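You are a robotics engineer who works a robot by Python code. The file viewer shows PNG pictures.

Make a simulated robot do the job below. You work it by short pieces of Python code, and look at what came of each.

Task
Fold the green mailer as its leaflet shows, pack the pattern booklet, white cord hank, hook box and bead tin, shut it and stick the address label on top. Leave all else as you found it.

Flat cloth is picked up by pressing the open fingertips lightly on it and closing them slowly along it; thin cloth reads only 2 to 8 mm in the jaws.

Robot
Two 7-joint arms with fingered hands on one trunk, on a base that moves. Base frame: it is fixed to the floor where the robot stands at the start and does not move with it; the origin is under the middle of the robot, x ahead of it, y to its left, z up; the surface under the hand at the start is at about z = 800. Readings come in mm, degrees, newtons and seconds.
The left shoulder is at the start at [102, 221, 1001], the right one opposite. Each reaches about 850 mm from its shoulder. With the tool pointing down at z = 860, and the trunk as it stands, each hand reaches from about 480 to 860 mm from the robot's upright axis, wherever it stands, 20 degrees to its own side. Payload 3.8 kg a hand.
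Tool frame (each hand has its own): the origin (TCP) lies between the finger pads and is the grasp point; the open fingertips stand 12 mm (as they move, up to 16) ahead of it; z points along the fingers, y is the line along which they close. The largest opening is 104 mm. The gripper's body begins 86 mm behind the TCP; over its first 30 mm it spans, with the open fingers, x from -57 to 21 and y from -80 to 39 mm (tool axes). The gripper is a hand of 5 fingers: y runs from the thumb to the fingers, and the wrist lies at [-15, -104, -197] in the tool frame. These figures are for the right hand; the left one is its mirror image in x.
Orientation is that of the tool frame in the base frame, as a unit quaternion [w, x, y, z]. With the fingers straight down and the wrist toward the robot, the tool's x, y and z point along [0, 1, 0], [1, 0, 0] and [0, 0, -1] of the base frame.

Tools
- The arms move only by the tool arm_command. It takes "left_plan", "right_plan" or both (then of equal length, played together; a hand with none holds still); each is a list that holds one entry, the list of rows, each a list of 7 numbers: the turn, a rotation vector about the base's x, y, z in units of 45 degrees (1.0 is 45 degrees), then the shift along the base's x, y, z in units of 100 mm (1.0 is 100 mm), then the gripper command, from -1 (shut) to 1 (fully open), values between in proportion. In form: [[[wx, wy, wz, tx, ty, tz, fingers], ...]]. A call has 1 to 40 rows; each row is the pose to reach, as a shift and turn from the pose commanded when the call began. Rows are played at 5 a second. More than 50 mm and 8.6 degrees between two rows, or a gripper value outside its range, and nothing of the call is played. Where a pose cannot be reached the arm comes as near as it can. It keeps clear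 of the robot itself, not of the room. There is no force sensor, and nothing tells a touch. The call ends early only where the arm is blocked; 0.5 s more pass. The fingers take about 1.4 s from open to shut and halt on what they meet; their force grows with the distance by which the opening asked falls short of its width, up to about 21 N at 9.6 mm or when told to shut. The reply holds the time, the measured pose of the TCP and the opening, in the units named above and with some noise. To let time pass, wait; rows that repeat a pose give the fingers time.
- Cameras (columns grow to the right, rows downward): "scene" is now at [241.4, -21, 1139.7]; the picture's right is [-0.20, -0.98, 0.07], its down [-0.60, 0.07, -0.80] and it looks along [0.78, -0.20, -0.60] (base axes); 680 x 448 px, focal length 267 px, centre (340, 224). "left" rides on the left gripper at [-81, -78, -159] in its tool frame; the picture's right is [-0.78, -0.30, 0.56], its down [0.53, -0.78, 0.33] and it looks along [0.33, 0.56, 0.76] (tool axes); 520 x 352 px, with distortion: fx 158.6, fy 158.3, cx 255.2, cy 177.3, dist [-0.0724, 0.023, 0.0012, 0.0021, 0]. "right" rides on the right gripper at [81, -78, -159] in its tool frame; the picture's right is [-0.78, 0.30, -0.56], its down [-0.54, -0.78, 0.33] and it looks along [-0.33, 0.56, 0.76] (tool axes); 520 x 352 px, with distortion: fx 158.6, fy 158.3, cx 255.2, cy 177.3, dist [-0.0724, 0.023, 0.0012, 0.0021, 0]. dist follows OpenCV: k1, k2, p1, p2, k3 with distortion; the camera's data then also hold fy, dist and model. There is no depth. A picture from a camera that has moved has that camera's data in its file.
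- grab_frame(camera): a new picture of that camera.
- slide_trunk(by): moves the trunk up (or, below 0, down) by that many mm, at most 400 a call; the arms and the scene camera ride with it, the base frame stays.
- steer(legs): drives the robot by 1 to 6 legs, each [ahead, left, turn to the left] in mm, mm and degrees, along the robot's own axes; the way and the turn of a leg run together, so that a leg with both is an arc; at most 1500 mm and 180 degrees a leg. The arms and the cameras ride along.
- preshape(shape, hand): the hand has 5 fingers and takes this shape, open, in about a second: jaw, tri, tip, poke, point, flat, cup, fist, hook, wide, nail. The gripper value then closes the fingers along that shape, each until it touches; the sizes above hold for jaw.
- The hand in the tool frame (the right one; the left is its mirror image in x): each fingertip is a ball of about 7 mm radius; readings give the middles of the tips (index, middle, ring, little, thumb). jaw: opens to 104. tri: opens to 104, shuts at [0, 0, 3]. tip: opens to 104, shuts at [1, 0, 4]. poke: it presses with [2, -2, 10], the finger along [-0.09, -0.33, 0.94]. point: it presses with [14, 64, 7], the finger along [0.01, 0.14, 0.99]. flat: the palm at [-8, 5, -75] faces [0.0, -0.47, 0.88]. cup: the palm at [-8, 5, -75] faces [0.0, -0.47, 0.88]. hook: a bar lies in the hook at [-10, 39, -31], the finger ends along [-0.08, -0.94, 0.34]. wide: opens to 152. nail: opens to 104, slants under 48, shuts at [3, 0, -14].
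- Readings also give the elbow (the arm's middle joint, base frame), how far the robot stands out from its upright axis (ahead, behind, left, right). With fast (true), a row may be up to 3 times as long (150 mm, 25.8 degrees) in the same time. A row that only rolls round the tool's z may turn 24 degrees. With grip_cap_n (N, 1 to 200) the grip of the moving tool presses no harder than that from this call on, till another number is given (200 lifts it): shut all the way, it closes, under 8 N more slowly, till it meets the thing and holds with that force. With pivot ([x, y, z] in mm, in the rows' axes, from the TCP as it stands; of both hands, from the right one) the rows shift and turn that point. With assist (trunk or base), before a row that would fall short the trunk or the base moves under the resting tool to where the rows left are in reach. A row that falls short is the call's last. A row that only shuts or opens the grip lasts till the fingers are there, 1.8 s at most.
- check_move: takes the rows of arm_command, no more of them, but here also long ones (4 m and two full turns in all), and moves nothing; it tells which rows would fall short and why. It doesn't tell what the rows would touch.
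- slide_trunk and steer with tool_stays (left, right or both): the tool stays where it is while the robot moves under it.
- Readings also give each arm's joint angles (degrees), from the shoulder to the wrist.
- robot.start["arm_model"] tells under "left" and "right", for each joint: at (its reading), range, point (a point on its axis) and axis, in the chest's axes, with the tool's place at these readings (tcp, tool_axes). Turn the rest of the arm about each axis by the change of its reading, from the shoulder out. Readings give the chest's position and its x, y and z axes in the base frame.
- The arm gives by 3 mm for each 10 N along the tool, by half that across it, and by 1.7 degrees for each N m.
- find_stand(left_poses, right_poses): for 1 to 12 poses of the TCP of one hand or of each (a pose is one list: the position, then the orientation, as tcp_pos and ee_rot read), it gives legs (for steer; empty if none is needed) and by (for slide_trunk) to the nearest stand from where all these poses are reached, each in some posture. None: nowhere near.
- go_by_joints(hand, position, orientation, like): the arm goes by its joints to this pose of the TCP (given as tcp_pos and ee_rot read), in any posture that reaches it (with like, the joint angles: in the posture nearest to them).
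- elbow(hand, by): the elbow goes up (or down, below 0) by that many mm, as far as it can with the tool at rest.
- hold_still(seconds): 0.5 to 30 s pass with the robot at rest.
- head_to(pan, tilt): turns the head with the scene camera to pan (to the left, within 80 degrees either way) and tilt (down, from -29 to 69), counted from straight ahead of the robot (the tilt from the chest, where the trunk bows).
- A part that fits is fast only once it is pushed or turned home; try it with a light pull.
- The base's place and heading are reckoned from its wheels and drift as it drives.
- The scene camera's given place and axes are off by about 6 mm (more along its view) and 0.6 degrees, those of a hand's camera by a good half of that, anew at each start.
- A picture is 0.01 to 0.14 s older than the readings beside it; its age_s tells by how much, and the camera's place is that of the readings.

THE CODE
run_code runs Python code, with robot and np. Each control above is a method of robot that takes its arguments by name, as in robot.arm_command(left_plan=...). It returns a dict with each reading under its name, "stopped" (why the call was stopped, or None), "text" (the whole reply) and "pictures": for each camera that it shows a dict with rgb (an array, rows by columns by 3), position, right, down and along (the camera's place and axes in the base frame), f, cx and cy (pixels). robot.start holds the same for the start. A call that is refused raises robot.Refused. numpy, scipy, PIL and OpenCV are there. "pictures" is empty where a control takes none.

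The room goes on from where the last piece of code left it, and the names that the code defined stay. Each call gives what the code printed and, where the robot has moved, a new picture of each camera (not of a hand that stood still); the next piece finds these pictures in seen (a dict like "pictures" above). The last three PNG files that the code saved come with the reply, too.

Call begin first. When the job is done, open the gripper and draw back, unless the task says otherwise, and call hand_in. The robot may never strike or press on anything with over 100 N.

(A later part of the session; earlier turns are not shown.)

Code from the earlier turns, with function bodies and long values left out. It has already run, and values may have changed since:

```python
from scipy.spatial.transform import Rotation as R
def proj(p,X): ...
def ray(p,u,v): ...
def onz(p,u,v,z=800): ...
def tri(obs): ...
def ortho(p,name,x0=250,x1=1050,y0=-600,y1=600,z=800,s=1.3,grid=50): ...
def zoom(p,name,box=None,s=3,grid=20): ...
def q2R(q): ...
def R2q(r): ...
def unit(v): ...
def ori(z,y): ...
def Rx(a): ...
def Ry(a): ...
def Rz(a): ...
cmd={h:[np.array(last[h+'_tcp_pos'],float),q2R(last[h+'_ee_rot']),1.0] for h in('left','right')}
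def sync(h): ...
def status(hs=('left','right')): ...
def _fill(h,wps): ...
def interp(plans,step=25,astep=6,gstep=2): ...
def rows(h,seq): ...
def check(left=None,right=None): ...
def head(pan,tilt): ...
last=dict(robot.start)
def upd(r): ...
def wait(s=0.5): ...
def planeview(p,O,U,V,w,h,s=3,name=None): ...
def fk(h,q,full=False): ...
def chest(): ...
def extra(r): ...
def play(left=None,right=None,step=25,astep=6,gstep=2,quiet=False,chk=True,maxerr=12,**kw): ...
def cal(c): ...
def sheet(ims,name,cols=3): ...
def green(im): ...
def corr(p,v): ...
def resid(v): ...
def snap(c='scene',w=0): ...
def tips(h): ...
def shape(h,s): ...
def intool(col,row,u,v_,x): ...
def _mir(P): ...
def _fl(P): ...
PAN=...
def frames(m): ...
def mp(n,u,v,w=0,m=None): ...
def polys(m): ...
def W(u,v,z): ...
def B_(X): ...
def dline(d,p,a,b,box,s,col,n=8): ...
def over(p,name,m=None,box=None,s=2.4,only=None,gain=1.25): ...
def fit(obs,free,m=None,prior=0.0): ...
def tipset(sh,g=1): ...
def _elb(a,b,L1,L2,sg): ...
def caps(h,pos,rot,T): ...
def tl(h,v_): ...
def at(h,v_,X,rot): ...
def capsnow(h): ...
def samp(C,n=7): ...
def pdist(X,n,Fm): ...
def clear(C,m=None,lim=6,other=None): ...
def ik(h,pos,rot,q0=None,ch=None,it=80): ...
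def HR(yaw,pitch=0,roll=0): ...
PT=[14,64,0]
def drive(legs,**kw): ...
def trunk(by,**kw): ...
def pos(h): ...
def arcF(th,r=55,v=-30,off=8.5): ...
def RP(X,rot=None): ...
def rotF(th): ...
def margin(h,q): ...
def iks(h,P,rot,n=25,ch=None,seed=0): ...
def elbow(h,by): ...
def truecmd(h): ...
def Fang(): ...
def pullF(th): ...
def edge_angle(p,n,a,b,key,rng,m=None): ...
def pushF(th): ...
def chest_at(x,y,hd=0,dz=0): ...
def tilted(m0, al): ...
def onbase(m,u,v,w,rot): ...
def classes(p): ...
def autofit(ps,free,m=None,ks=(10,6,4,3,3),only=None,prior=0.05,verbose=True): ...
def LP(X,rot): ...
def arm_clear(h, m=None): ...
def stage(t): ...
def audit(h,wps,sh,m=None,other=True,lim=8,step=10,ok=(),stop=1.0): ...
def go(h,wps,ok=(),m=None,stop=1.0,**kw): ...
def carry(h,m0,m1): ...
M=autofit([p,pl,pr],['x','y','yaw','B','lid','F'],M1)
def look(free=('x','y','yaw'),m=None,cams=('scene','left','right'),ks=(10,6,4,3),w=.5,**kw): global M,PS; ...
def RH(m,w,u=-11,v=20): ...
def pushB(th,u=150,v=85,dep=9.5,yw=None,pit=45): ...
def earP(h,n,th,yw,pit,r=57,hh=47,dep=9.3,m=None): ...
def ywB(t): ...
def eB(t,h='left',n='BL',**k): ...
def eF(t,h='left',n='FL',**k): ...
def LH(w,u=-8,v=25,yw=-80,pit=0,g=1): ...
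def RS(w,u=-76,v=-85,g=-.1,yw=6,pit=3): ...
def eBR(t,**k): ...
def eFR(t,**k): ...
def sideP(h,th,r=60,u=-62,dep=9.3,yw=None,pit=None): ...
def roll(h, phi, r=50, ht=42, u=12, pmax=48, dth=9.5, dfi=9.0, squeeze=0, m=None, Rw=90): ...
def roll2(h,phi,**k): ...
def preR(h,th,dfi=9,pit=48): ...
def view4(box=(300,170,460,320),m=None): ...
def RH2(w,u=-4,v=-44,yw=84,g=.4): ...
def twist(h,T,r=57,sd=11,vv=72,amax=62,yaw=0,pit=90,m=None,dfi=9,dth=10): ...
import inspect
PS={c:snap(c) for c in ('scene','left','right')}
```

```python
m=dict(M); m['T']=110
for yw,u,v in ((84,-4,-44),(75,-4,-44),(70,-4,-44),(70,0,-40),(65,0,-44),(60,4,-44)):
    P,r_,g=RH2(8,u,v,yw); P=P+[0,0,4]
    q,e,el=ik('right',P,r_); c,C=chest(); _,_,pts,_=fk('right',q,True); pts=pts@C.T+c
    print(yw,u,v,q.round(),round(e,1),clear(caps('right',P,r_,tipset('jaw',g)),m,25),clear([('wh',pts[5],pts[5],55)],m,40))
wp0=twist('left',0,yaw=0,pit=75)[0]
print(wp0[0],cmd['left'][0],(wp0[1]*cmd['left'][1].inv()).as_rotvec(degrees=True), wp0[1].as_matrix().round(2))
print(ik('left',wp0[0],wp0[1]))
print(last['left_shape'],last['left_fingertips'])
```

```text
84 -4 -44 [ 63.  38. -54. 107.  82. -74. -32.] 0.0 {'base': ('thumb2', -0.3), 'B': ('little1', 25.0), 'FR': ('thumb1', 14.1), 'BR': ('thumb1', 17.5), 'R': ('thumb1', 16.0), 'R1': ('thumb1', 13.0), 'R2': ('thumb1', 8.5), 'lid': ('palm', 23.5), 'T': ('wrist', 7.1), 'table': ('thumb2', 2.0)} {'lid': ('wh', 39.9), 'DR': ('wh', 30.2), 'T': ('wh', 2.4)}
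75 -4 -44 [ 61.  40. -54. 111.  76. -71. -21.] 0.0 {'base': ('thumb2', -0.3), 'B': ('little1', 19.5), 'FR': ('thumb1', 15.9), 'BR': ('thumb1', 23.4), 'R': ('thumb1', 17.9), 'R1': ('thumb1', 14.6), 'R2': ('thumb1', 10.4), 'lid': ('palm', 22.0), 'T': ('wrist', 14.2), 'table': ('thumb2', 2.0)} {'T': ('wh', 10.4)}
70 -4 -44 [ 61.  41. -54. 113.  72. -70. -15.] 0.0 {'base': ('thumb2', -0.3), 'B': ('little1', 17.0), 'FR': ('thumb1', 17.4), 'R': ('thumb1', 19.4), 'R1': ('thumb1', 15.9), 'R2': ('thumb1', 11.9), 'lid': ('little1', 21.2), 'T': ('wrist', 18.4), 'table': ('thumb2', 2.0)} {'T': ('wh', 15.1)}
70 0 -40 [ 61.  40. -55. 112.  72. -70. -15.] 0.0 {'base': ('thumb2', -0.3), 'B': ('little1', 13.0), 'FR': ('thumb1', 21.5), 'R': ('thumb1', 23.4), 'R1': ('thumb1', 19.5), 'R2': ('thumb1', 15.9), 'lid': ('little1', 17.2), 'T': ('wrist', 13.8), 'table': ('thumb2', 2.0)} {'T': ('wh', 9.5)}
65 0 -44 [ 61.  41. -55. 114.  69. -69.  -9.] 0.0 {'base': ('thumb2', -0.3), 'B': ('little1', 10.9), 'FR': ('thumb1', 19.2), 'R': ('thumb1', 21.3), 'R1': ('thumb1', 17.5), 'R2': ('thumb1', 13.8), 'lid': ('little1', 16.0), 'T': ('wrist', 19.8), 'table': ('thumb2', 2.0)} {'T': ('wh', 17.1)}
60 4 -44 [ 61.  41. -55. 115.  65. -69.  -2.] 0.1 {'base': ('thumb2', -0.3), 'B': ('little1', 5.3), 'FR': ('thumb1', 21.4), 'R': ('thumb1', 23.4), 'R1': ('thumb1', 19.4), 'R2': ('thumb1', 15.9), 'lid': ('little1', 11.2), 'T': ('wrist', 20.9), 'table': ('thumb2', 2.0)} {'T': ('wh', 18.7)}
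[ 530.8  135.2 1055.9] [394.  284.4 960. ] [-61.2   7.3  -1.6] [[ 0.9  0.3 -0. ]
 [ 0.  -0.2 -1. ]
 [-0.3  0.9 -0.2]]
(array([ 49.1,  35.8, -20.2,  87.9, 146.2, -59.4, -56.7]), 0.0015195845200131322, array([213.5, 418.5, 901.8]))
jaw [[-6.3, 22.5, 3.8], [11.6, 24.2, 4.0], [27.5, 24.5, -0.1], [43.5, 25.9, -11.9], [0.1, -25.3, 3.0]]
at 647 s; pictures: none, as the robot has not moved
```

```python
go('right',[RH2(22),RH2(22,-4,-44,68),RH2(8,-4,-44,68)],ok=('base','table'))
shape('left','tip')
wp0=twist('left',0,yaw=0,pit=75)[0]
pre=(wp0[0]+wp0[1].apply([0,0,0])+Rz(M['yaw']).apply([0,130,0]),wp0[1],0.5)
go('left',[(cmd['left'][0]+[0,30,60],None,.5),pre])
wait(.4); PS={c:snap(c) for c in ('scene','left','right')}
view4(box=(150,40,480,330))
```

```text
audit right 8 {'base': (('thumb2', -4.3), 7), 'table': (('thumb2', -2.0), 7)}
right [443.9   4.9 813.4] err [0.5 2.3 3.9] rot err [ 0.4 -0.4 -0.2] gap 72.1 q [ 60.  41. -54. 114.  70. -69. -12.] elb [ 234. -356.  934.]
left tip 101.0 [[0.3, 56.6, 3.3], [9.3, -5.2, -42.9], [24.8, -8.8, -49.8], [36.4, -8.5, -56.6], [0.1, -58.0, 1.6]]
audit left 22 {}
left [ 525.7  266.2 1056.3] err [0.8 1.2 0.4] rot err [ 0.3 -0.3 -0.1] gap 81.7 q [ 48.  37.  -2.  76. 142. -80. -51.] elb [207. 431. 905.]
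Traceback (most recent call last):
  File "code87", line 6, in <module>
    wait(.4); PS={c:snap(c) for c in ('scene','left','right')}
    ~~~~^^^^
  File "code6", line 6, in wait
    def wait(s=0.5): return upd(robot.hold_still(seconds=s))
                                ~~~~~~~~~~~~~~~~^^^^^^^^^^^
Refused: 0.4 is not a number from 0.5 to 30
at 653 s; pictures: scene, right, left
```

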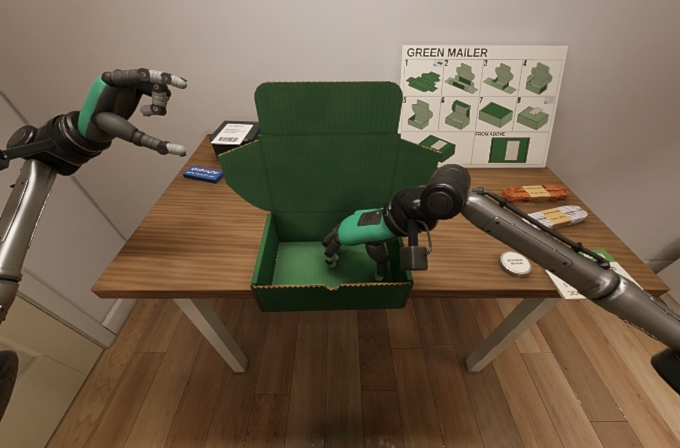

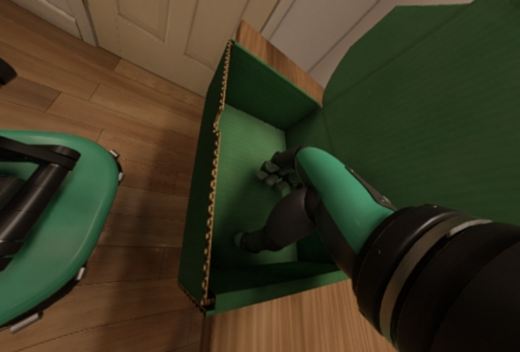

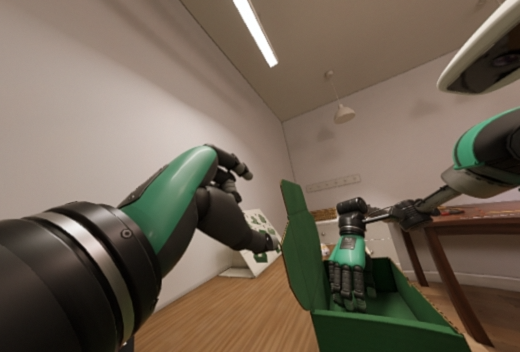

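```python
look(('x','y','yaw','B','lid'))
sheet([over(PS['left'],None,M,box=(240,160,500,352),s=4,gain=1.6),over(PS['left'],None,0,box=(240,160,500,352),s=4,gain=1.6)],'a.png',2)
print(mp('T',378,100), mp('lid',306,100))
```

```text
fit {'x': 449.1, 'y': 48.9, 'yaw': 2.6, 'B': 89.2, 'lid': -0.6} n 141 rms 0.97
[ 527.3  152.6 1103.1] [ 525.6  152.5 1031.1]
at 653 s; pictures: scene, right
```

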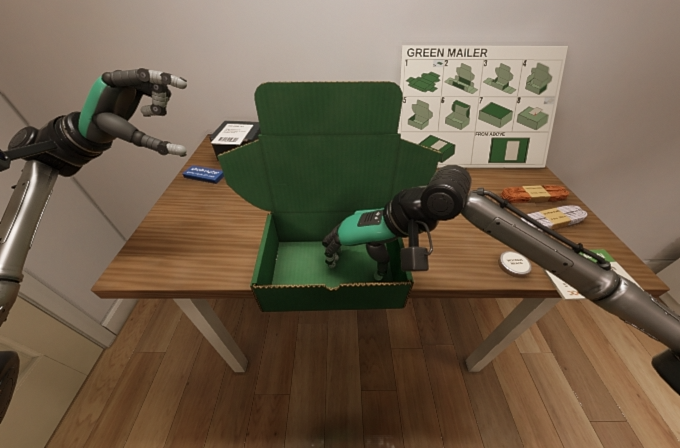

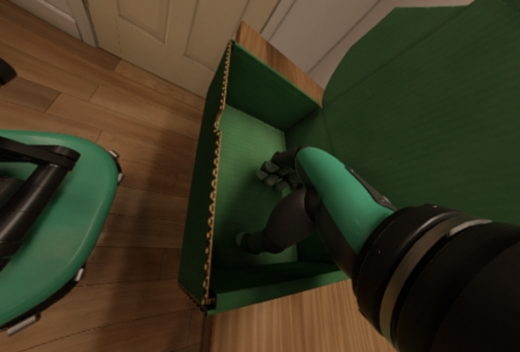

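```python
import os
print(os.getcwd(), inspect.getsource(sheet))
im=sheet([over(PS['left'],None,M,box=(240,160,500,352),s=3.5,gain=1.6),over(PS['left'],None,0,box=(240,160,500,352),s=3.5,gain=1.6)],'b1.png',2)
print(os.listdir('.'))
```

```text
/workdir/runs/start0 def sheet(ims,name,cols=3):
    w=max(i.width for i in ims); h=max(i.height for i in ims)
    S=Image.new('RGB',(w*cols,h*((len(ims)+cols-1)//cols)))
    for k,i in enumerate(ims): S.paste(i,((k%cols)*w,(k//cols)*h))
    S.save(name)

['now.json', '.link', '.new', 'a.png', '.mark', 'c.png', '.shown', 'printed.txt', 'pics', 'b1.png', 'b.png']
at 653 s; pictures: b1.png
```

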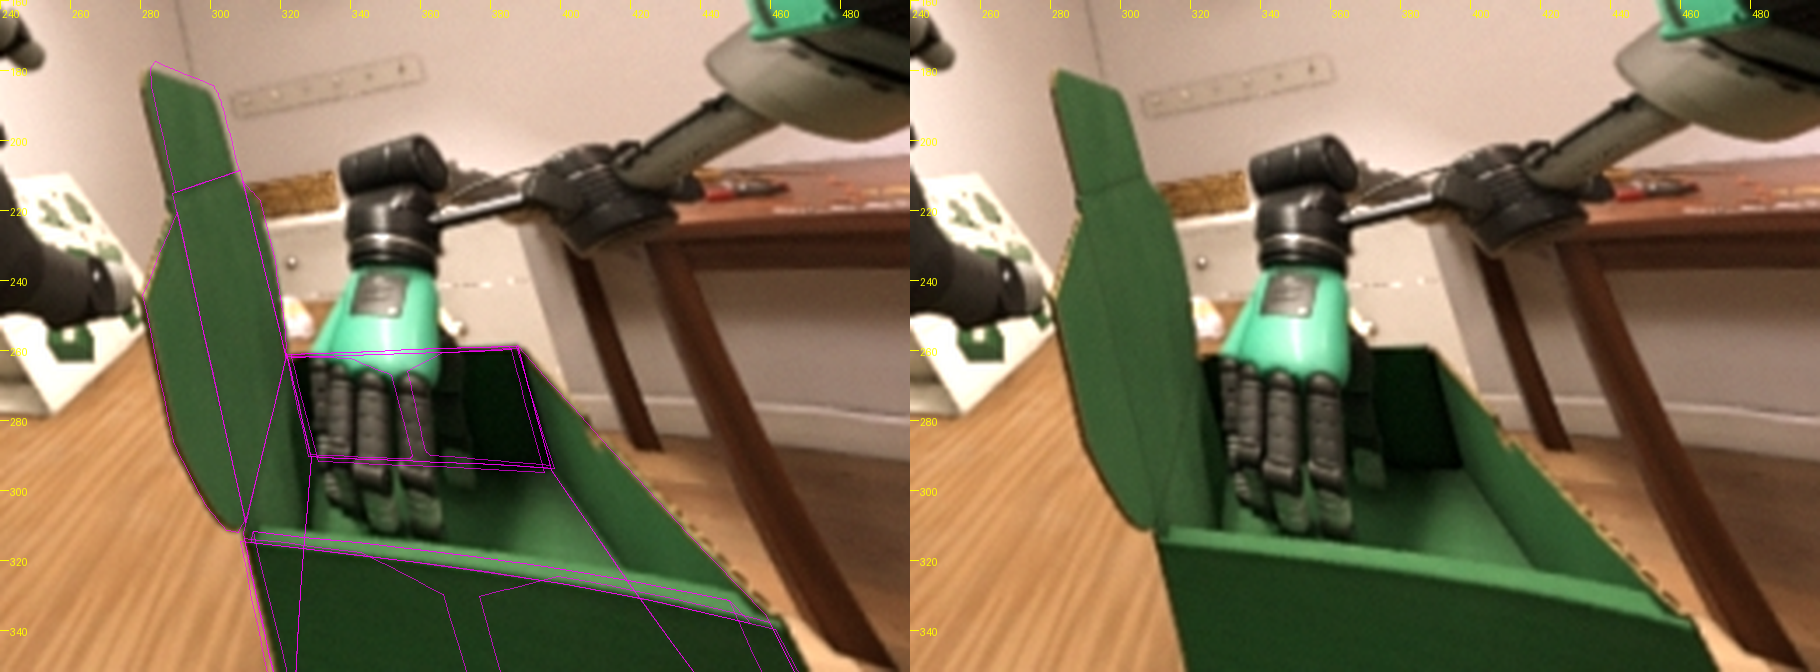

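```python
M.update(x=447.8,y=48,yaw=2.6,B=88.2,lid=0)
wp0=twist('left',0,yaw=0,pit=75)[0]
ax=Rz(M['yaw']).apply([0,1,0]); ra=R.from_rotvec(np.radians(10)*ax)*wp0[1]
print(ra.as_matrix().round(2))
for dy in (130,100,70,40,0):
    print(dy,clear(caps('left',wp0[0]+dy*ax,ra,tipset('tip',.2)),M,30))
go('left',[(wp0[0]+130*ax,ra,.2),(wp0[0]+45*ax,ra,.2)])
wait(.5); PS={c:snap(c) for c in ('scene','left')}
sheet([over(PS['left'],None,M,box=(200,100,420,330),s=3.5,gain=1.6),over(PS['scene'],None,M,box=(150,40,400,270),s=3.5,gain=1.6)],'b2.png',2)
```

```text
[[ 0.9  0.5 -0.1]
 [ 0.  -0.2 -1. ]
 [-0.5  0.9 -0.2]]
130 {}
100 {'DL': ('thumb2', 21.7)}
70 {'DL': ('thumb2', 13.4)}
40 {'lid': ('thumb2', 19.3), 'DL': ('thumb2', 7.8), 'T': ('index2', 10.4)}
0 {'lid': ('thumb2', 6.1), 'DL': ('thumb2', 6.5), 'T': ('index2', 7.7)}
audit left 11 {}
left [ 528.   180.2 1056.6] err [ 0.8 -1.1  0.5] rot err [ 0.4 -0.4 -0.3] gap 64.9 q [ 45.  33.  -9.  88. 137. -65. -41.] elb [204. 412. 887.]
at 655 s; pictures: scene, right, left, b2.png
```

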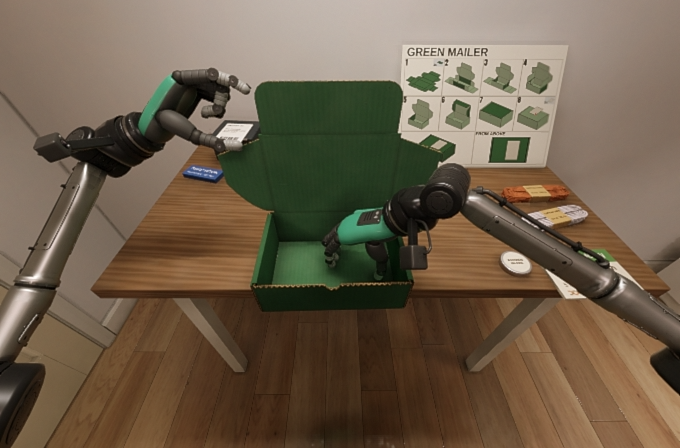

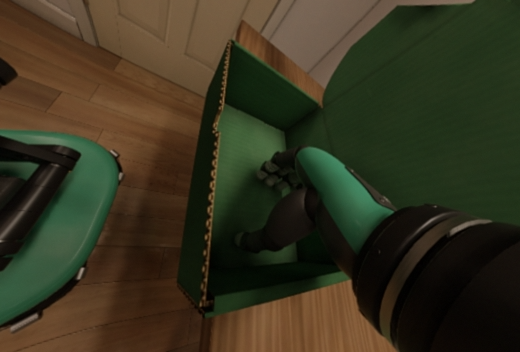

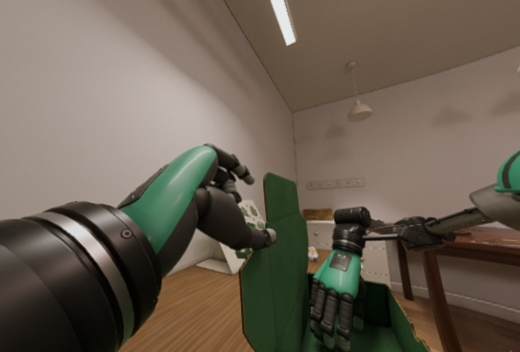

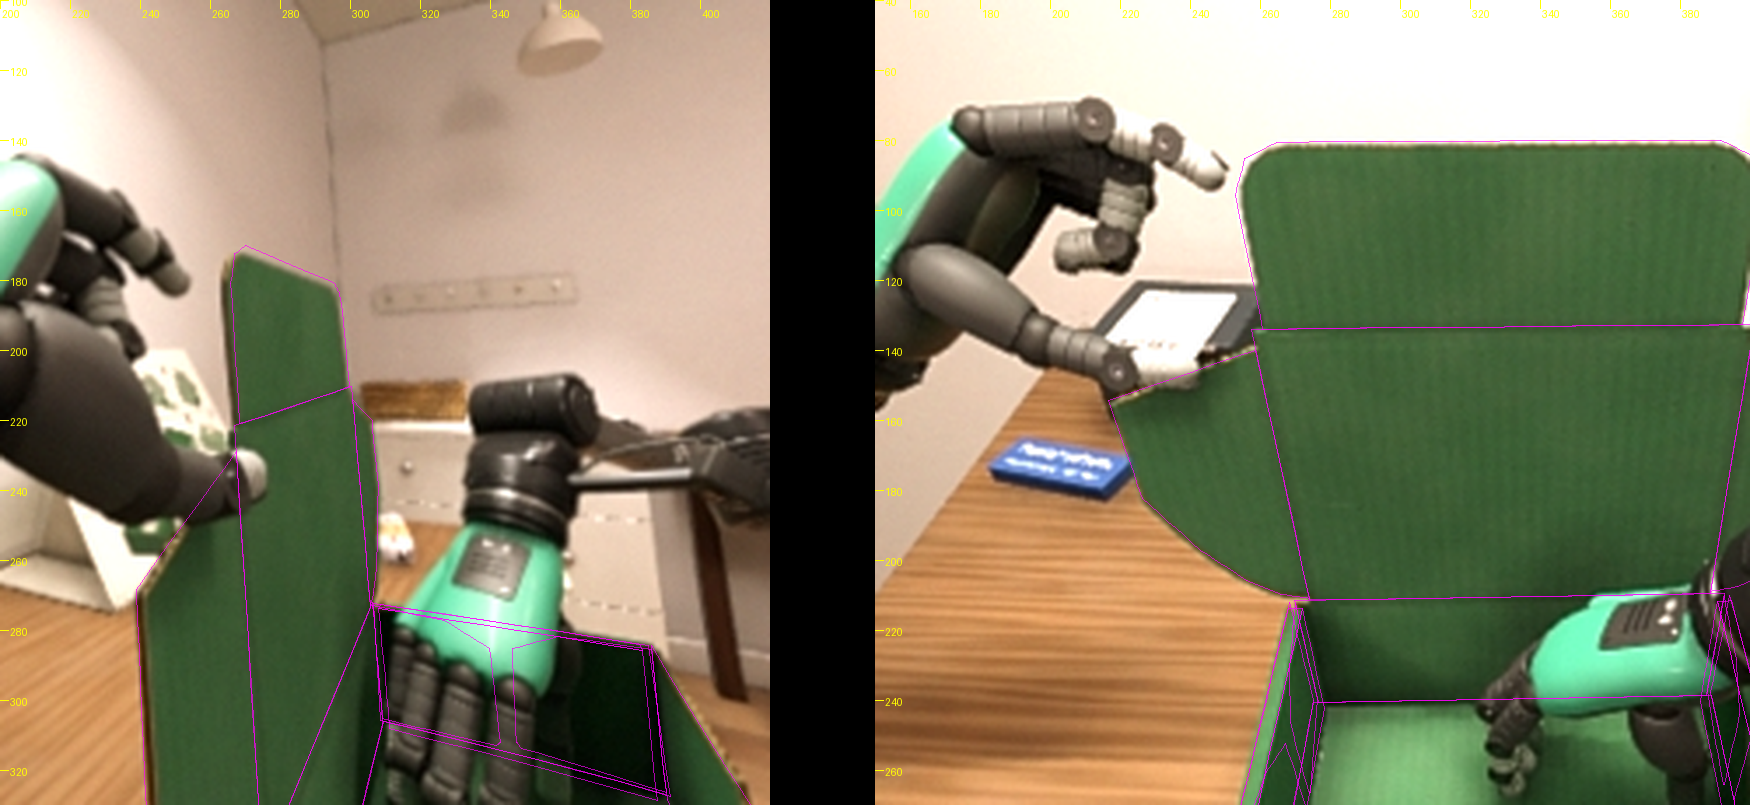

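```python
def tw(Ts,**kw):
    play(left=[twist('left',T,yaw=0,pit=75,**kw)[0] for T in Ts],astep=5)
def tv(name,T,free=('T','lid')):
    global M,PS
    wait(.5); PS={c:snap(c) for c in ('scene','left','right')}
    m=dict(M); m['T']=T; m=autofit(list(PS.values()),list(free),m,ks=(10,6,4,3))
    sheet([over(PS['left'],None,m,box=(180,90,420,330),s=3.2,gain=1.6),over(PS['scene'],None,m,box=(190,50,460,290),s=3.2,gain=1.6)],name,2); return m
go('left',[(wp0[0],ra,.2)])
tw([0,10,20,30,40]); print(last['left_fingertips'])
m=tv('b3.png',40)
```

```text
audit left 5 {'DL': (('thumb2', 6.1), 2), 'T': (('index2', 7.7), 1), 'lid': (('thumb2', 6.1), 3)}
left [ 528.3  133.4 1055.9] err [-0.9 -2.9 -0.2] rot err [ 0.3 -0.5 -0.1] gap 65.5 q [ 45.  30. -12.  91. 133. -60. -41.] elb [210. 397. 878.]
left [ 509.   134.2 1056.3] err [ 0.4 -0.3  2.9] rot err [-0.1  0.2  0.2] gap 47.7 q [ 48.  22.  -6.  86. 133. -79. -80.] elb [229. 363. 876.]
[[0.0, 32.9, 4.3], [9.1, -3.1, -47.0], [25.8, -6.3, -54.8], [36.2, -7.8, -62.3], [0.7, -33.1, 3.2]]
fit {'T': 44.5, 'lid': -2.9} n 92 rms 1.14
at 659 s; pictures: scene, left, b3.png
```

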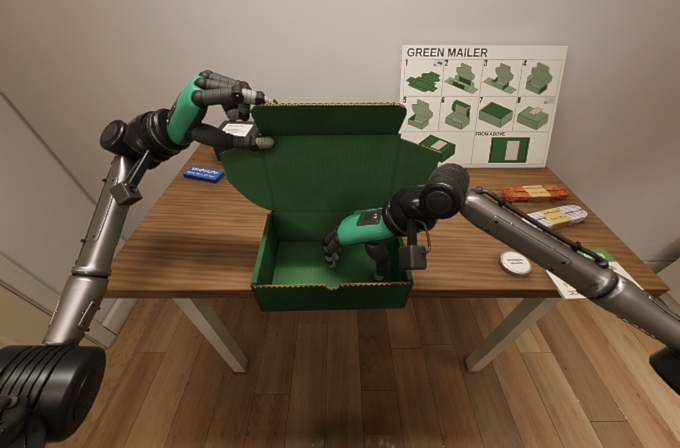

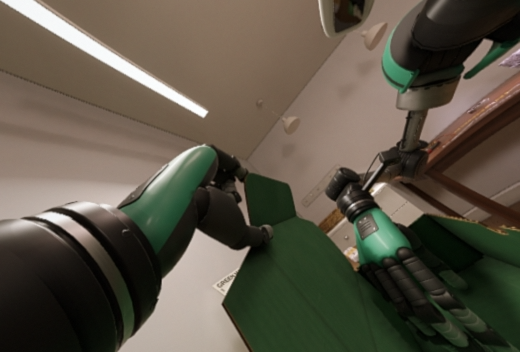

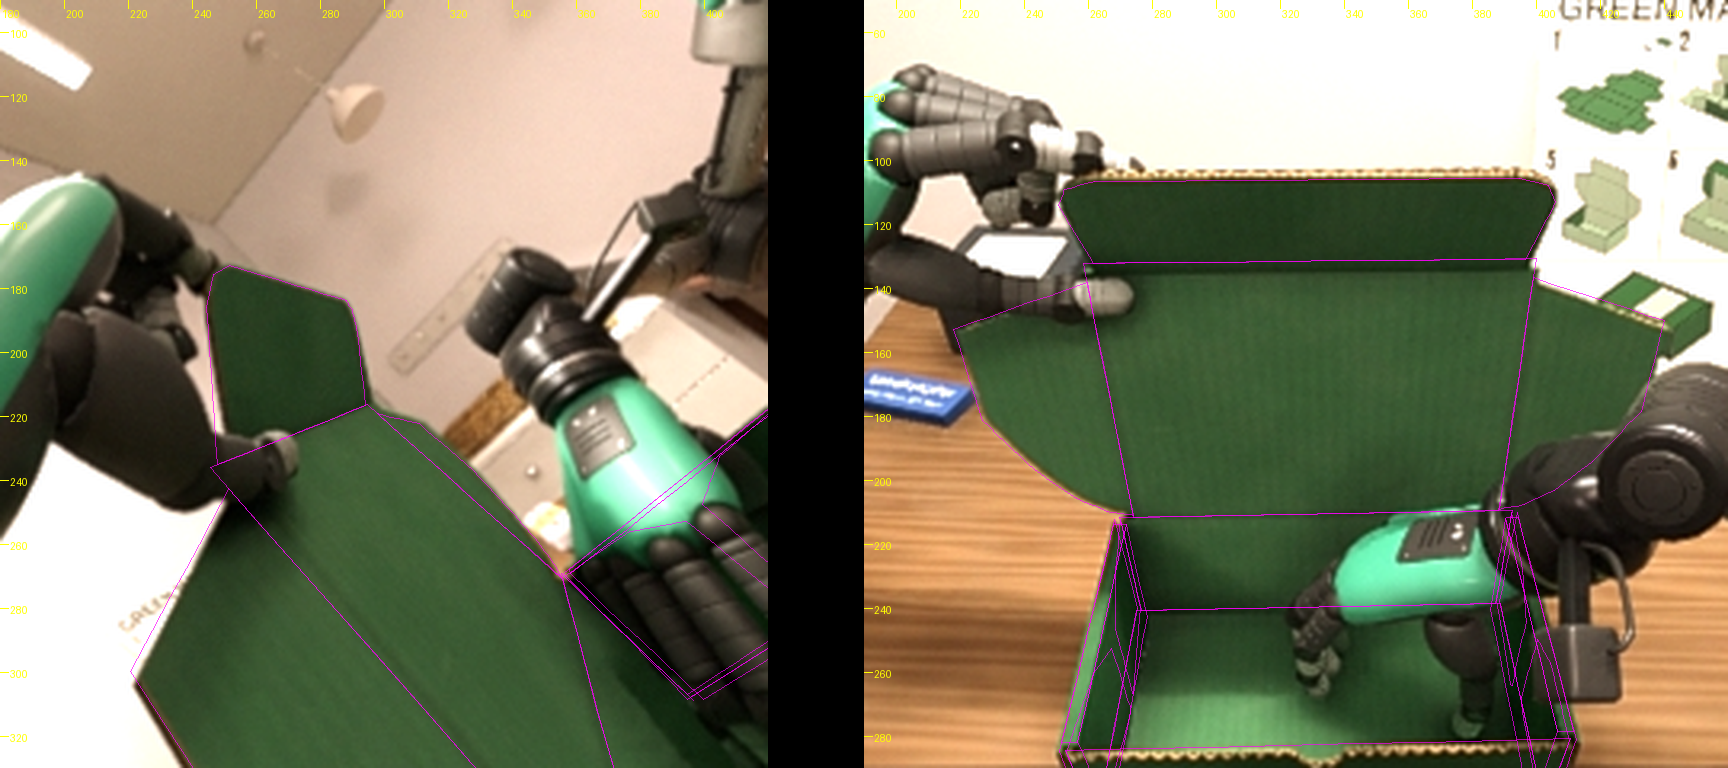

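```python
tw([50,60,70,85]); print(last['left_fingertips'])
m=tv('b4.png',85)
```

```text
left [ 494.7  134.3 1035.9] err [1.1 2.  0.2] rot err [-0.1  0.2  0.2] gap 38.2 q [  50.   20.   -4.   84.  128.  -97. -118.] elb [239. 353. 879.]
[[-0.5, 25.7, 3.9], [9.1, -3.1, -47.0], [24.5, -6.3, -55.8], [36.2, -7.8, -62.3], [1.0, -27.8, 2.8]]
fit {'T': 79.9, 'lid': -1.5} n 110 rms 0.84
at 662 s; pictures: scene, left, b4.png
```

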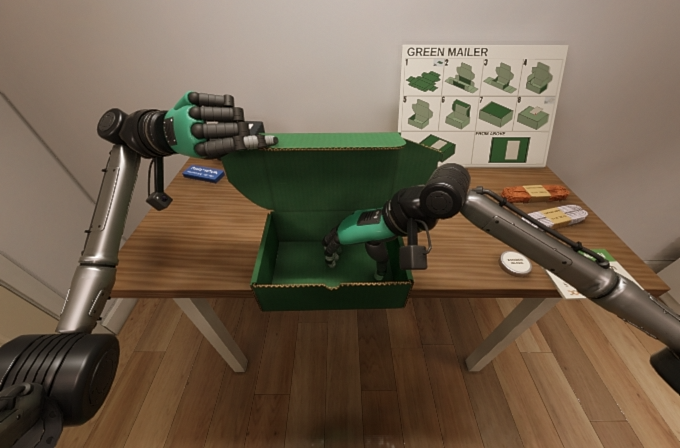

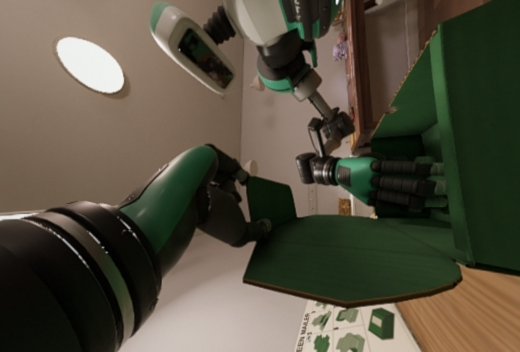

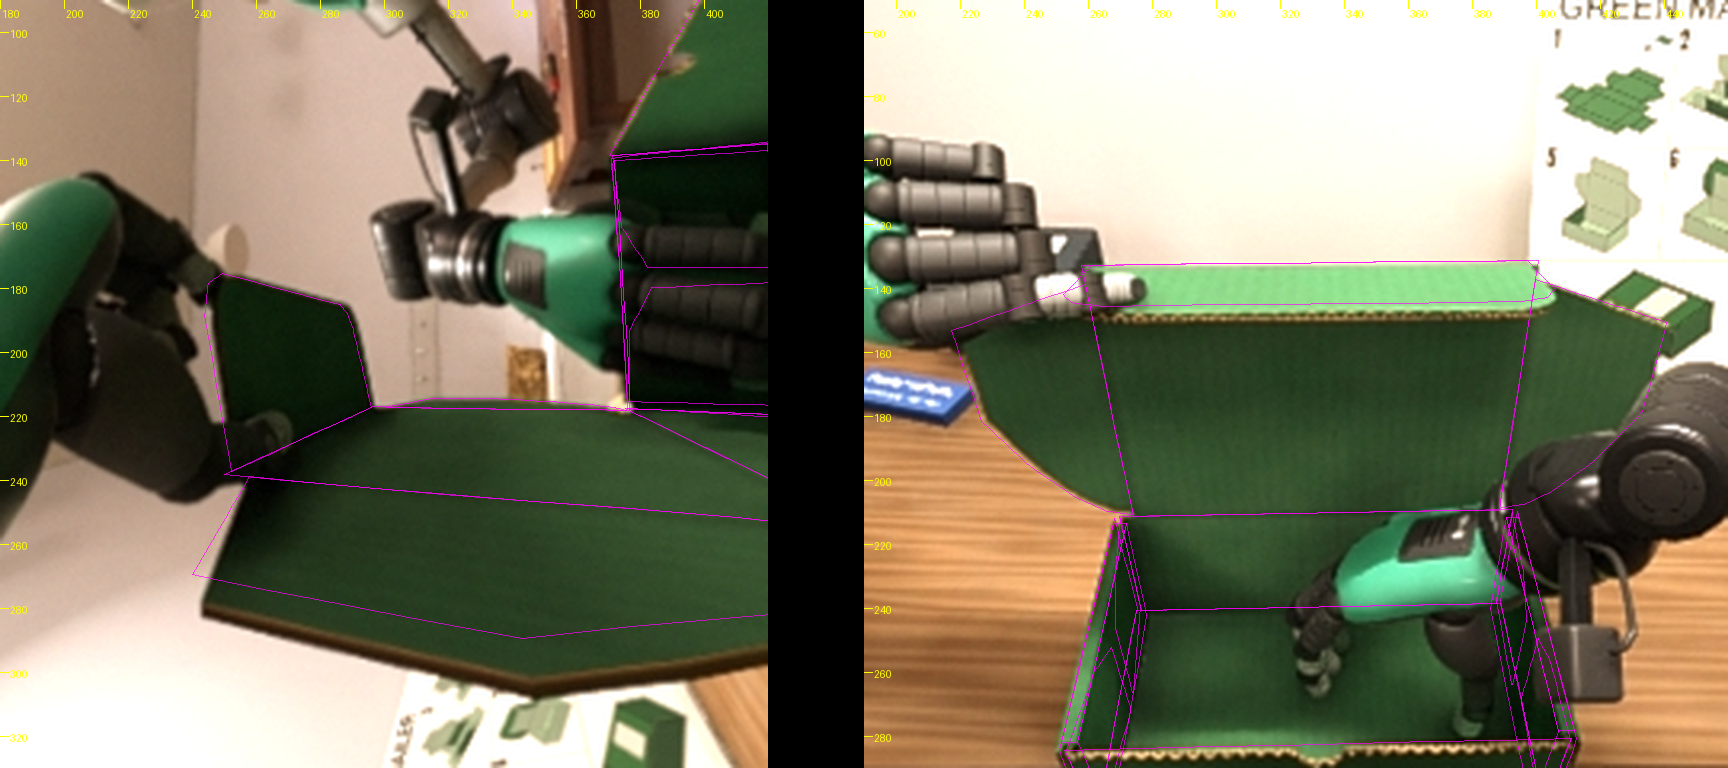

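```python
for T in (85,95,105):
    wp,m,a=twist('left',T,yaw=0,pit=75,amax=54); print(T,round(a),clear(caps('left',wp[0],wp[1],tipset('tip',wp[2])),m,12,capsnow('right')))
tw([95,105],amax=54); print(last['left_fingertips'])
m=tv('b5.png',103,free=('T','lid','DL'))
```

```text
85 54 {'lid': ('thumb2', 4.4), 'DL': ('thumb1', 1.6), 'T': ('index2', 0.9)}
95 54 {'lid': ('thumb2', 8.0), 'DL': ('thumb1', 4.3), 'T': ('index2', 0.9)}
105 54 {'lid': ('thumb2', 9.6), 'DL': ('thumb1', 5.4), 'T': ('index2', 0.9)}
left [ 488.7  132.9 1015.7] err [0.2 1.4 0.8] rot err [-0.1 -0.1 -0.1] gap 32.1 q [  47.   19.   -4.   85.  128.  -96. -115.] elb [225. 354. 869.]
[[-0.5, 25.0, 4.0], [7.8, -4.3, -49.3], [24.5, -6.3, -55.8], [36.1, -7.9, -62.5], [-0.1, -23.1, 2.6]]
fit {'T': 98.0, 'lid': 0.6, 'DL': -4.2} n 101 rms 0.9
at 664 s; pictures: scene, left, b5.png
```

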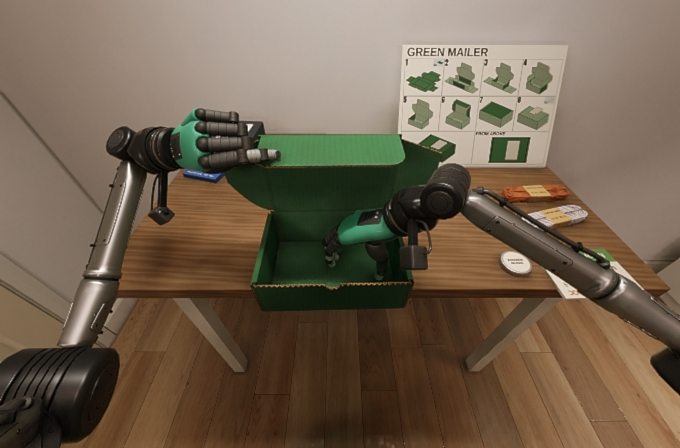

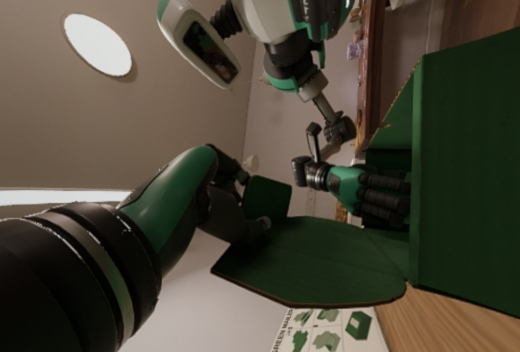

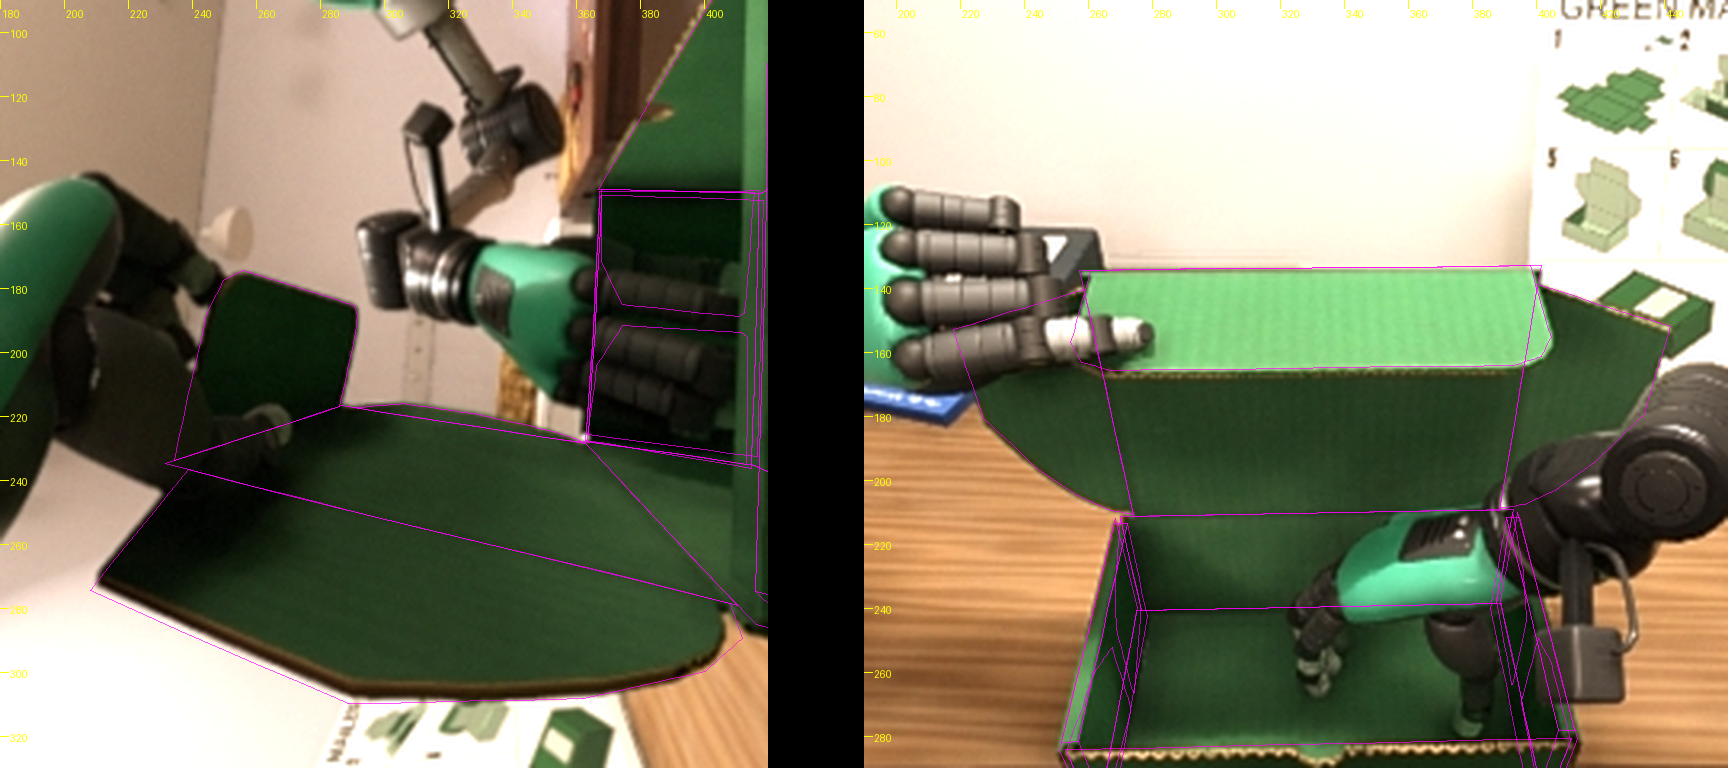

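```python
tw([111],amax=54)
m=tv('b6.png',104,free=('T','lid'))
tw([100,85,70,58],amax=40,dth=14,dfi=10)
P,r_,g=cmd['left']; play(left=[(P+15*ax+[0,0,3],r_,g+.15),(P+120*ax+[0,0,25],r_,g+.15)])
m=tv('b7.png',75,free=('T','lid','DL'))
```

```text
left [ 488.9  132.7 1011.1] err [0.1 1.4 1.8] rot err [-0.1 -0.  -0.2] gap 32.5 q [  46.   19.   -4.   85.  128.  -96. -116.] elb [225. 350. 865.]
fit {'T': 106.2, 'lid': 0.2} n 97 rms 0.9
left [ 499.6  134.  1047.1] err [ 0.2  0.7 -1.2] rot err [ 0.3 -0.2  0.1] gap 41.9 q [ 48.  21.  -4.  86. 132. -85. -91.] elb [230. 361. 871.]
left [ 493.7  255.  1071.9] err [-0.3  1.9 -1.4] rot err [ 0.2 -0.   0.1] gap 48.6 q [ 52.  31.   3.  77. 140. -96. -87.] elb [227. 410. 903.]
fit {'T': 71.9, 'lid': -1.1, 'DL': -3.0} n 145 rms 0.58
at 670 s; pictures: scene, right, left, b6.png, b7.png
```

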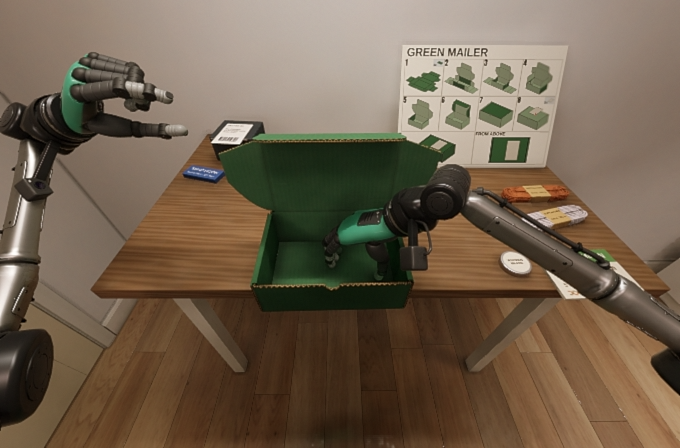

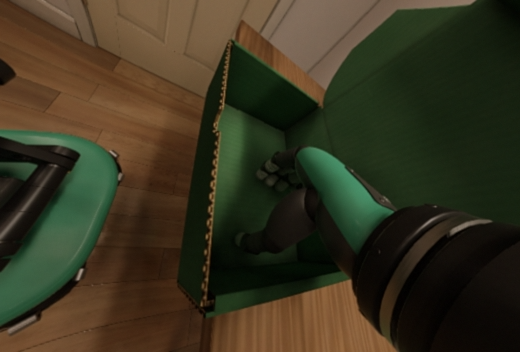

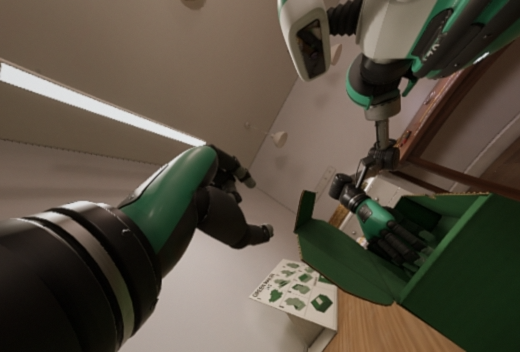

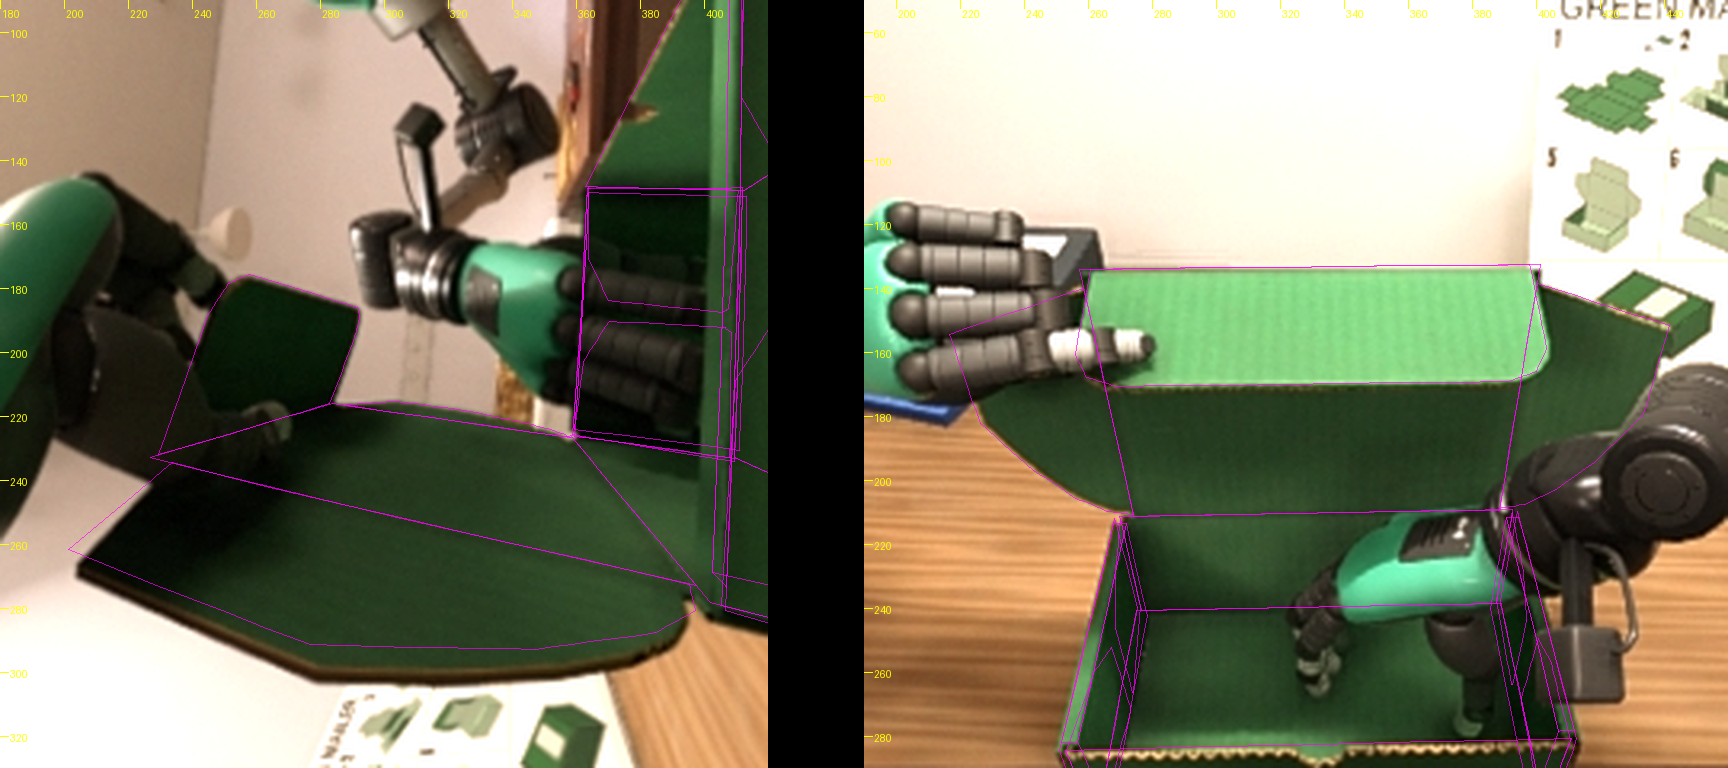

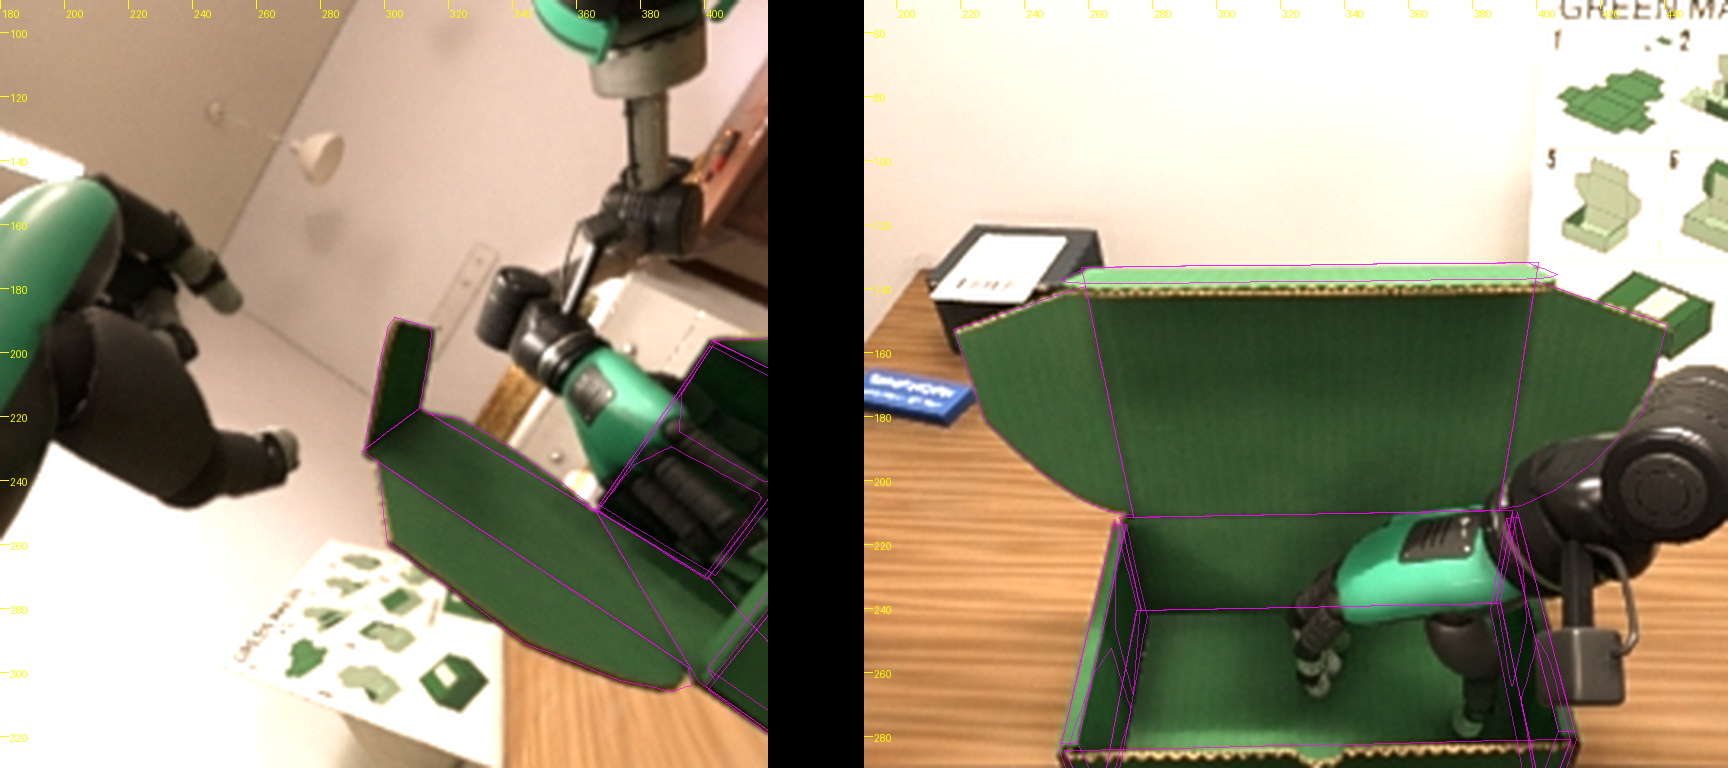

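```python
M.update(T=73.5,lid=-0.5,DL=-2)
def dust(h,A,r=53,uu=216,d=9,yw=None,pit=30,m=None):
    sg=1 if h=='left' else -1; n='DL' if h=='left' else 'DR'; m=dict(m or M); m[n]=A
    X=mp(n,uu,sg*(107.5+r),-d,m)
    if yw is None: yw=np.interp(A,[0,40,128],[100,90,58])
    rot=HR(m['yaw']-sg*yw,pit)
    return (at(h,PT,X,rot),rot,1.0),m
q=None
for A in (-8,0,20,40,60,80,100,115,128,135):
    wp,m=dust('left',A); q,e,el=ik('left',wp[0],wp[1],q)
    print(A,wp[0].round(),q.round(),round(e,1),clear(caps('left',wp[0],wp[1],tipset('point')),m,15,capsnow('right')),{k:v for k,v in clear(capsnow('right'),m,15).items() if k=='DL'})
```

```text
-8 [559. 264. 908.] [  72.   34.  -26.   51.  110. -105.  -82.] 0.0 {'DL': ('index2', 0.9)} {}
0 [552. 266. 909.] [  70.   35.  -26.   54.  111. -105.  -81.] 0.0 {'DL': ('index2', 0.9)} {}
20 [528. 266. 910.] [ 60.  41. -21.  69. 114. -98. -74.] 0.1 {'DL': ('index2', 0.9)} {}
40 [506. 260. 910.] [ 51.  46. -17.  82. 116. -90. -68.] 0.1 {'DL': ('index2', 0.9)} {}
60 [485. 248. 911.] [ 40.  51. -12.  96. 116. -79. -61.] 0.1 {'DL': ('index2', 0.9)} {}
80 [470. 232. 911.] [ 30.  55.  -7. 107. 114. -68. -54.] 0.0 {'DL': ('index2', 0.9)} {}
100 [460. 213. 911.] [ 23.  59.  -4. 117. 109. -57. -46.] 0.1 {'DL': ('index2', 0.9)} {}
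115 [457. 198. 911.] [ 19.  61.  -4. 123. 102. -49. -37.] 0.1 {'DL': ('index2', 0.9)} {}
128 [458. 185. 911.] [ 19.  63.  -6. 127.  94. -43. -27.] 0.1 {'DL': ('index2', 0.9)} {}
135 [462. 180. 911.] [ 21.  62.  -9. 126.  93. -44. -26.] 0.0 {'DL': ('index2', 0.9)} {}
at 670 s; pictures: none, as the robot has not moved
```

```python
P,r_,g=cmd['left']; play(left=[(P+[0,50,0],r_,g)])
shape('left','point')
wp,_=dust('left',-14)
go('left',[(wp[0]+[0,70,70],wp[1],1),(wp[0]+[0,50,10],wp[1],1),wp])
def dv(name,n,A,free=None,cams=('scene','left','right'),side='left',box=(140,60,420,340),sbox=(190,90,460,330)):
    global M,PS
    wait(.5); PS={c:snap(c) for c in cams}
    m=dict(M); m[n]=A; m=autofit(list(PS.values()),list(free or (n,'lid')),m,ks=(10,6,4,3))
    sheet([over(PS[side],None,m,box=box,s=2.8,gain=1.6),over(PS['scene'],None,m,box=sbox,s=3.2,gain=1.6)],name,2); return m
play(left=[dust('left',A)[0] for A in (-5,10,20,30,40,50,60)],step=12)
m=dv('b8.png','DL',58)
```

```text
left [ 495.4  303.  1071.4] err [ 1.4 -0.1 -1.9] rot err [ 0.  -0.   0.1] gap 48.6 q [  55.   33.    5.   68.  142. -103.  -87.] elb [236. 421. 921.]
left point 0.1 [[-13.9, 63.6, -0.1], [9.9, -7.3, -54.7], [25.2, -9.3, -57.5], [37.7, -10.8, -63.6], [-19.3, 32.3, -26.6]]
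audit left 26 {}
left [563.3 263.3 910. ] err [-1.1  0.9  1.8] rot err [ 0.  -0.1  0.1] gap 0.1 q [  75.   36.  -36.   49.  117. -103.  -84.] elb [278. 418. 988.]
left [485.4 250.3 910.6] err [-0.1  1.8 -0.2] rot err [0.2 0.1 0.1] gap 95.9 q [ 45.  60. -23.  96. 125. -72. -66.] elb [153. 504. 963.]
fit {'DL': 47.7, 'lid': 14.8} n 85 rms 0.9
at 679 s; pictures: scene, left, b8.png
```

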